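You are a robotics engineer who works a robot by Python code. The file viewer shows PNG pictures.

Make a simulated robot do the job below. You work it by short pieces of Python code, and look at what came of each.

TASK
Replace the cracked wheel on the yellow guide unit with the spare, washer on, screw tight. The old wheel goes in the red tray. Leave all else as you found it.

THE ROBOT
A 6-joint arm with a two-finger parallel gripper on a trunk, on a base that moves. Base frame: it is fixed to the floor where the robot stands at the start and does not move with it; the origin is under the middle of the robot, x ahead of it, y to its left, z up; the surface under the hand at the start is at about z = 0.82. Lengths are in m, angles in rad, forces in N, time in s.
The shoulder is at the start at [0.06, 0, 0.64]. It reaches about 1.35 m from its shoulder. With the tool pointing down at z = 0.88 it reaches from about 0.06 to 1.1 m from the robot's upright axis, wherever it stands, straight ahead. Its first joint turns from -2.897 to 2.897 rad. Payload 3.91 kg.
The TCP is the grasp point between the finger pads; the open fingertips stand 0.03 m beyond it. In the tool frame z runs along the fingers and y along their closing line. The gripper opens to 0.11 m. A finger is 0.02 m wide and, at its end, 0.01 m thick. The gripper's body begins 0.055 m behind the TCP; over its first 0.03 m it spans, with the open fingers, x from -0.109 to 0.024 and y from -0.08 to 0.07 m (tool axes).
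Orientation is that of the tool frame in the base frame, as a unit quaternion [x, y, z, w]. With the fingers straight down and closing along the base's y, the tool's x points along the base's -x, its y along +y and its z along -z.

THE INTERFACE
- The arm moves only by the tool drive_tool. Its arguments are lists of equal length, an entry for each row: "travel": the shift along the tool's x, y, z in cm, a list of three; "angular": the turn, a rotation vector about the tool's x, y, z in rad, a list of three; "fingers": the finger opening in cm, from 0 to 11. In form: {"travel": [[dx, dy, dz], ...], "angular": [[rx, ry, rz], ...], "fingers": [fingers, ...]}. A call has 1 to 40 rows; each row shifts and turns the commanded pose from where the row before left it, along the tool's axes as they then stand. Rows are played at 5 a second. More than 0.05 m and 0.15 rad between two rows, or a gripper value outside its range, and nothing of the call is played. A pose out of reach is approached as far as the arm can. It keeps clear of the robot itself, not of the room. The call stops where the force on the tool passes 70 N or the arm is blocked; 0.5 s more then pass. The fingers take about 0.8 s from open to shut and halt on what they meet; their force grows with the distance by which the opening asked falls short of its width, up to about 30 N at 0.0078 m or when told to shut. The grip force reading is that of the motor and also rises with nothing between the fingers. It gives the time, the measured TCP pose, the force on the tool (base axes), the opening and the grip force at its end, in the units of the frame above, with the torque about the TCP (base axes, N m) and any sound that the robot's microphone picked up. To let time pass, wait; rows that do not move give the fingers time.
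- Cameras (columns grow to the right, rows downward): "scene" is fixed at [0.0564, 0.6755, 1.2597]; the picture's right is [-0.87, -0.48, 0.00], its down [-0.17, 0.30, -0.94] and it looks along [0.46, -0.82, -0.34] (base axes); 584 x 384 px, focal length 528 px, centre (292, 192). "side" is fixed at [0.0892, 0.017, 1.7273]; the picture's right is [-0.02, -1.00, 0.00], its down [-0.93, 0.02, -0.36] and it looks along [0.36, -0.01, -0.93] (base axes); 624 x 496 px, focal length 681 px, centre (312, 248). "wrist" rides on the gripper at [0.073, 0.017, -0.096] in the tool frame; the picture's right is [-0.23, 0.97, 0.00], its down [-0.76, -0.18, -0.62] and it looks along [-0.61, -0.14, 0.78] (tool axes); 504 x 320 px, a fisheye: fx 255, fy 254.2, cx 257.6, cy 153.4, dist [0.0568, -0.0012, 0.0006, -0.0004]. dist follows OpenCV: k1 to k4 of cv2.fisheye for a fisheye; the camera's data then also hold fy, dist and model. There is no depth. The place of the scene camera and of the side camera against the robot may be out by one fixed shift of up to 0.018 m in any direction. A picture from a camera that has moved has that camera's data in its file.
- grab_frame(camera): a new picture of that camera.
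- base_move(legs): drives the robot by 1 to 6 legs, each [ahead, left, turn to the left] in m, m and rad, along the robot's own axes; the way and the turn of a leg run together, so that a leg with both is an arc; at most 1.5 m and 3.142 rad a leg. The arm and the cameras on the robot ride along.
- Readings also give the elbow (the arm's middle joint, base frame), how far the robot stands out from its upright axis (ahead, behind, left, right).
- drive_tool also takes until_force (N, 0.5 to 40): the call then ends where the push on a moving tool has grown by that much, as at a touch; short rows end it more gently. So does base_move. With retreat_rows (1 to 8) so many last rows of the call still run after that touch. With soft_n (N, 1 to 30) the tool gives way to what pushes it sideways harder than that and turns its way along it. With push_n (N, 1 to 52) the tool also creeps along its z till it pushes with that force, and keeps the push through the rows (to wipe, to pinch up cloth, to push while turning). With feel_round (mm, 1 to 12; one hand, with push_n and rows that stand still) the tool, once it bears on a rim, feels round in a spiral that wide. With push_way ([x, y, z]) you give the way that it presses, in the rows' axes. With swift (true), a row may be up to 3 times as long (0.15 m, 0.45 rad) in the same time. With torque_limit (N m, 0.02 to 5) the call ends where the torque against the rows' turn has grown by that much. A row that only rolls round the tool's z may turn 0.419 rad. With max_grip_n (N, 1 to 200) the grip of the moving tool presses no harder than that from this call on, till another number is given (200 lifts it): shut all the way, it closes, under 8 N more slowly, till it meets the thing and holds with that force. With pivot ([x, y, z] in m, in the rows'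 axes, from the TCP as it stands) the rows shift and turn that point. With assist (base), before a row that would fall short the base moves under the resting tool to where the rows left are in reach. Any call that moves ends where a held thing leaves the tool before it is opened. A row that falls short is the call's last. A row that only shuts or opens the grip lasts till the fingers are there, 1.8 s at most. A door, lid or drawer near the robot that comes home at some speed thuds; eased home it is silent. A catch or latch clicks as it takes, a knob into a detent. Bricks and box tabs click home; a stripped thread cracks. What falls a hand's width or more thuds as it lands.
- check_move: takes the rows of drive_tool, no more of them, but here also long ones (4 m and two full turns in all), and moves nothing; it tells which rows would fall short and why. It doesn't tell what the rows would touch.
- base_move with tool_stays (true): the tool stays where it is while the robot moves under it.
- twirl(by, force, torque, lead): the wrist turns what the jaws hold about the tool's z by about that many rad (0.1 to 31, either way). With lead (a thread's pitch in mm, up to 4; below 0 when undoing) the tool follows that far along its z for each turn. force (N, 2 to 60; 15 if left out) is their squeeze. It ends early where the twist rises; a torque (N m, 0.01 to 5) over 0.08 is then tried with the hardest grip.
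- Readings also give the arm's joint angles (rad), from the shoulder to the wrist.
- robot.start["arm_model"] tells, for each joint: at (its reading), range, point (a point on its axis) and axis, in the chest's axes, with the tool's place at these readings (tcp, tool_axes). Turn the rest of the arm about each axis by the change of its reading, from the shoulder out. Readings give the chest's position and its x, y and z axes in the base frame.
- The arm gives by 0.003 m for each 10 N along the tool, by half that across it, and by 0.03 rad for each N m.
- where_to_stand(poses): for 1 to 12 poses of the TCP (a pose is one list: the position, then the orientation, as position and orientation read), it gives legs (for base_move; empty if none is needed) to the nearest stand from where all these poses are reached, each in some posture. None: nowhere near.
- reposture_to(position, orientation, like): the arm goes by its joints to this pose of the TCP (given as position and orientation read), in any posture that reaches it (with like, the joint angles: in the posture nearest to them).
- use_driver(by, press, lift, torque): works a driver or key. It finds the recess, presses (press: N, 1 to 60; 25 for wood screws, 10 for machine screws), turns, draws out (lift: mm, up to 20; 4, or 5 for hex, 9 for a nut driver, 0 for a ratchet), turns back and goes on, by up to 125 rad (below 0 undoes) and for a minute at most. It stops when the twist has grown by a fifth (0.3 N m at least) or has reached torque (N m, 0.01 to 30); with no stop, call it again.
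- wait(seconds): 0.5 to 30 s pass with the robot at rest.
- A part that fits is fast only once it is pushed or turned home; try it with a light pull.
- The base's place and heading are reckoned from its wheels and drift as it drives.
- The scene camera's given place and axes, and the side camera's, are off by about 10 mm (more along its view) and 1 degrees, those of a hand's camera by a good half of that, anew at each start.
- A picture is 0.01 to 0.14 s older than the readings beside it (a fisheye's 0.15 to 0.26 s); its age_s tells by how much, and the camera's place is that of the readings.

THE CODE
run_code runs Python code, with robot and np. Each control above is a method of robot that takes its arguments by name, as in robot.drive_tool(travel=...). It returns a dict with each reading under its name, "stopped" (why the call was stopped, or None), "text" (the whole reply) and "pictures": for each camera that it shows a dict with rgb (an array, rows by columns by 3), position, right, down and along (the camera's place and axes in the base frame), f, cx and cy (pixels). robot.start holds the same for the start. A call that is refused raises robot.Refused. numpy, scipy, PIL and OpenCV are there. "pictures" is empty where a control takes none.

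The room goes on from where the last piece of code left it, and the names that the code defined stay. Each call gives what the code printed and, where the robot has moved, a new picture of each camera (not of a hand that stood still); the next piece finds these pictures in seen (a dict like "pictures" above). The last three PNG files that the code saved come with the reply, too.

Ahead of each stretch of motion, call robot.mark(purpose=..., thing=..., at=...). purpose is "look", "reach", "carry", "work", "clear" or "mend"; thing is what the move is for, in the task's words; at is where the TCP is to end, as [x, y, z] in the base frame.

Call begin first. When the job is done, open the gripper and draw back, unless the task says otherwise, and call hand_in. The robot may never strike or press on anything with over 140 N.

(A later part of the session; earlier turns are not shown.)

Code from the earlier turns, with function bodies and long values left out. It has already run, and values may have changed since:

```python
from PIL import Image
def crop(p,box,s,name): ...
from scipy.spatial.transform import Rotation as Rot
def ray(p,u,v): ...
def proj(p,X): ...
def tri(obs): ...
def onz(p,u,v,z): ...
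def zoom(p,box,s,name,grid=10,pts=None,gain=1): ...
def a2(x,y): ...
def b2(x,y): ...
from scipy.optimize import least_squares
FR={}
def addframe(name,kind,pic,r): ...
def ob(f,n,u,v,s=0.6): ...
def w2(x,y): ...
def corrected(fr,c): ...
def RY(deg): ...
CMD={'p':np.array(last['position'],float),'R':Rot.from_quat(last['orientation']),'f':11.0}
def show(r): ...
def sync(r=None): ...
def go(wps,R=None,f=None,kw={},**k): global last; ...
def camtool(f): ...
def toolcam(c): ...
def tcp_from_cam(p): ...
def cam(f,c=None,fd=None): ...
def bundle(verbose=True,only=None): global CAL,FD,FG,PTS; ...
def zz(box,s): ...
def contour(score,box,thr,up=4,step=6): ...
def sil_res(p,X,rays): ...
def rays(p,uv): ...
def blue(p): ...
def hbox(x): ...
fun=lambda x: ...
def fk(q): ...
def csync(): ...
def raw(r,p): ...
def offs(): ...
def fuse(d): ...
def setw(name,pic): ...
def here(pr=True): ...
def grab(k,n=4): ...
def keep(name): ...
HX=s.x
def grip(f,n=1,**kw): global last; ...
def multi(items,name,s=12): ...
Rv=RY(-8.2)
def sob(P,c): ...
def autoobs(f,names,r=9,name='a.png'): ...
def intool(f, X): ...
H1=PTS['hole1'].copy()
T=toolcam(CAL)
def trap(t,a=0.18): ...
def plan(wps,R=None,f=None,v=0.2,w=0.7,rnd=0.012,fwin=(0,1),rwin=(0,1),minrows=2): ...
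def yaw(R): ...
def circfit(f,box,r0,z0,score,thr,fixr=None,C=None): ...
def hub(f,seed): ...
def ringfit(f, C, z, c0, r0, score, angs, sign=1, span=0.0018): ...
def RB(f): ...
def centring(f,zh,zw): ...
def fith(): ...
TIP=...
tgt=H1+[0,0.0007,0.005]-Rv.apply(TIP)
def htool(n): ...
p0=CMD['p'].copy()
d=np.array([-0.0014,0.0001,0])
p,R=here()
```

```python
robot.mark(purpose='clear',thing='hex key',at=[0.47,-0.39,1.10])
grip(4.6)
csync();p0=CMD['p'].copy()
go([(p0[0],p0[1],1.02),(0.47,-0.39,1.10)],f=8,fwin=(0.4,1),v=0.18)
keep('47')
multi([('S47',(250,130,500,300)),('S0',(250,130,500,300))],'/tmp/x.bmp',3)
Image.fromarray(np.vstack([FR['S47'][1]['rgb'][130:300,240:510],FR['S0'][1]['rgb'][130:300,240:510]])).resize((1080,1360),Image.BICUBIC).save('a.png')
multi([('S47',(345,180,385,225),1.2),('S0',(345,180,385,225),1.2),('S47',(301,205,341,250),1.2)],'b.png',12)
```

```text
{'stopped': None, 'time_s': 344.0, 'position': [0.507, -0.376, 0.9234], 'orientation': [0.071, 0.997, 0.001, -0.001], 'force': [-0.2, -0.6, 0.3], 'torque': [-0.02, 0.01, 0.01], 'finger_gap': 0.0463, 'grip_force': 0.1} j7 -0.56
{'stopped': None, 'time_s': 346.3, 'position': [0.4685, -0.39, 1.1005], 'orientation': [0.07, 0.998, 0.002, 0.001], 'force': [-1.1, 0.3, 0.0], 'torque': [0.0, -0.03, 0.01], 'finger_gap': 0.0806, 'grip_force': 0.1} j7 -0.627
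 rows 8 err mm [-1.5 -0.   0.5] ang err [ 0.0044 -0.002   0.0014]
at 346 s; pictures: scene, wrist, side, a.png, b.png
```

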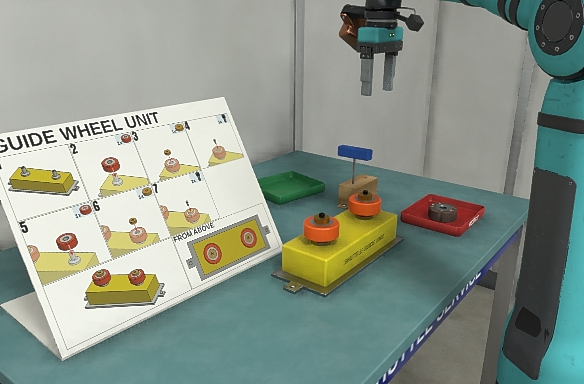

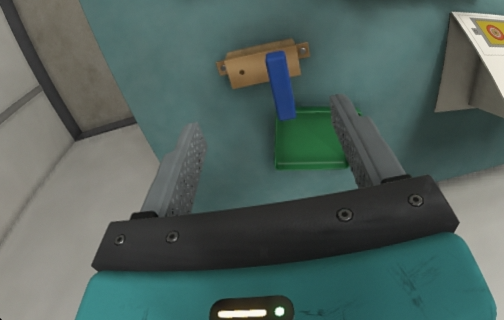

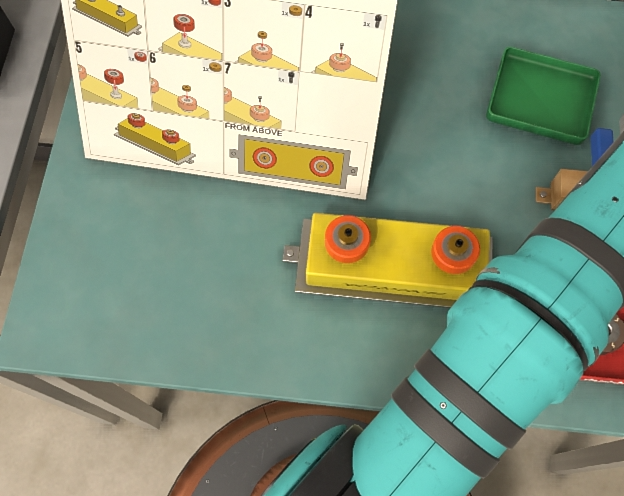

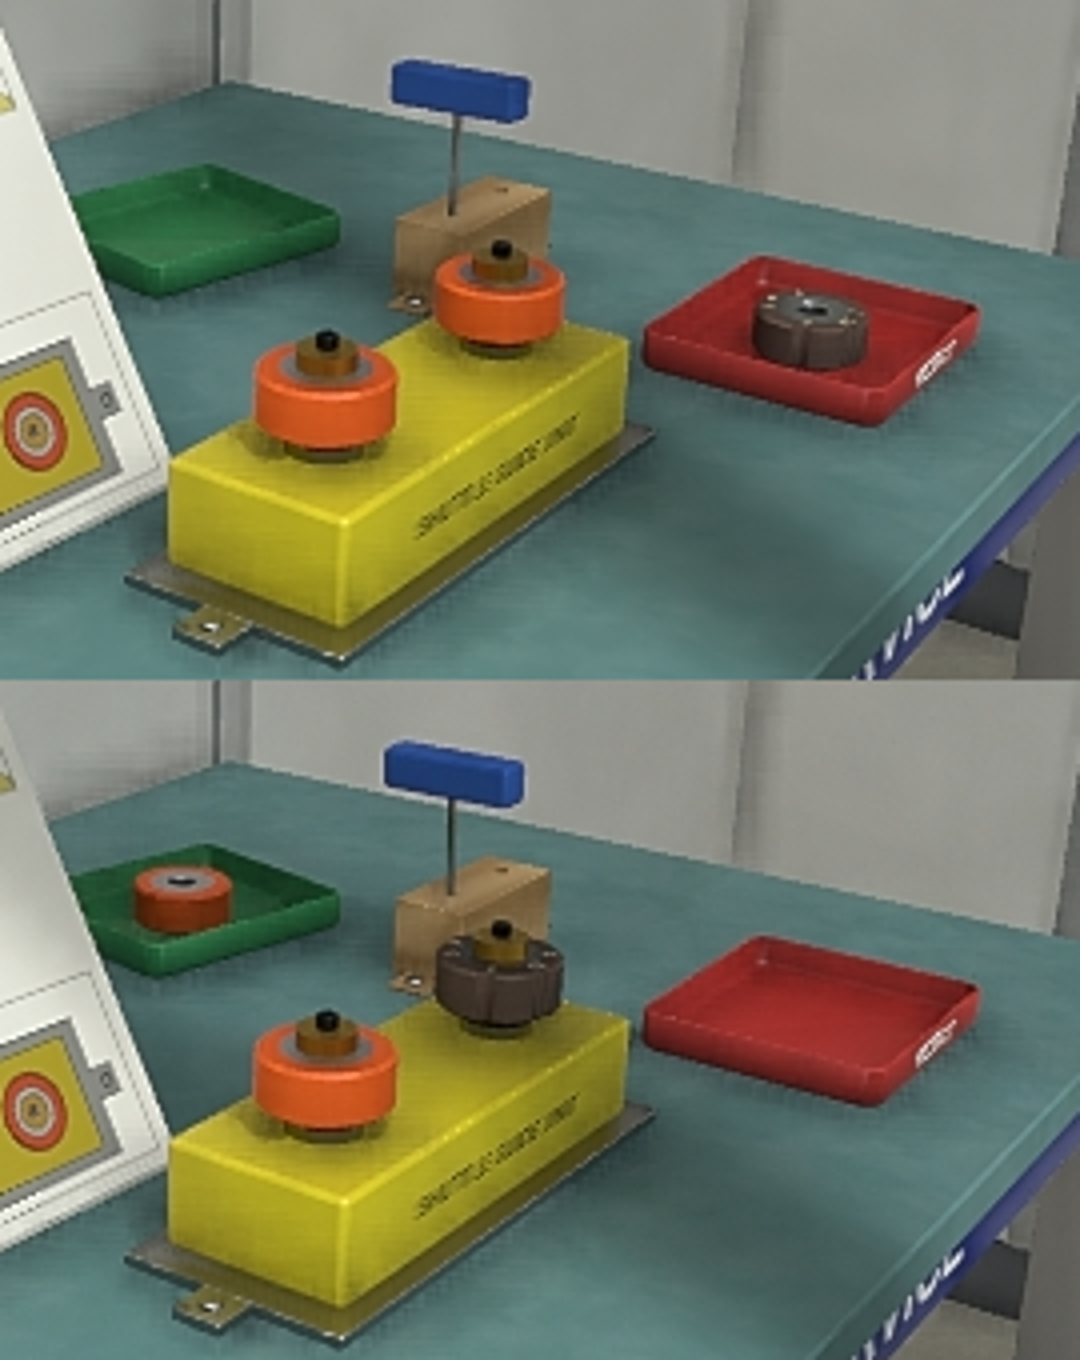

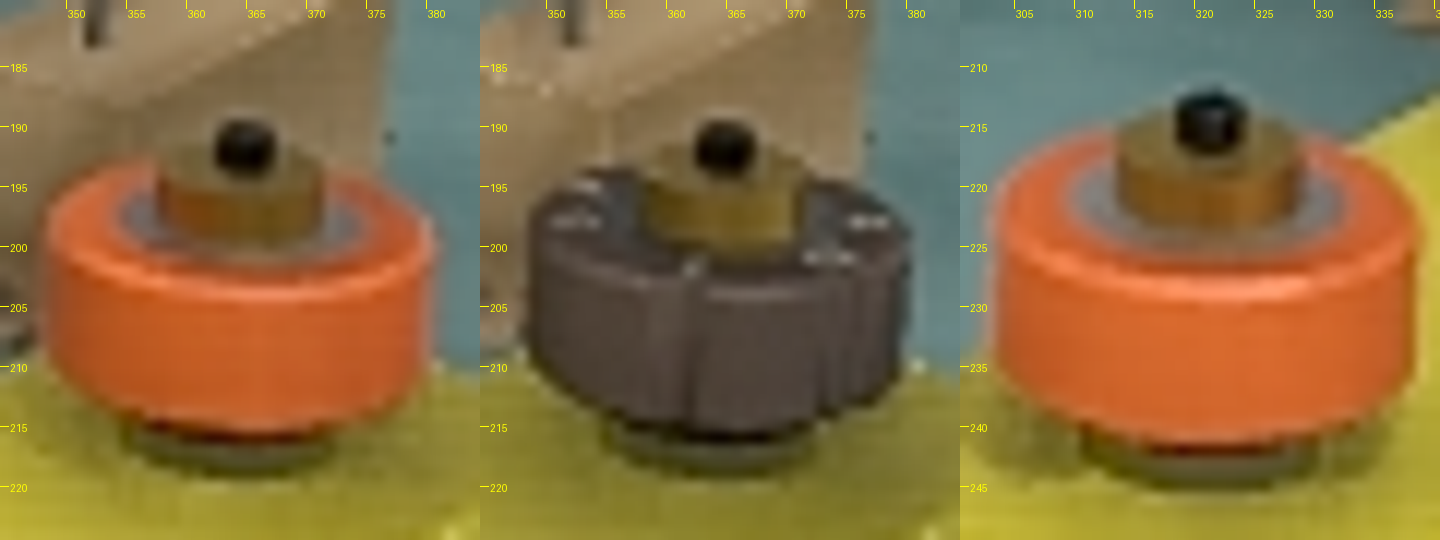

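Request:
hand_in()

```text
Handed in.
```

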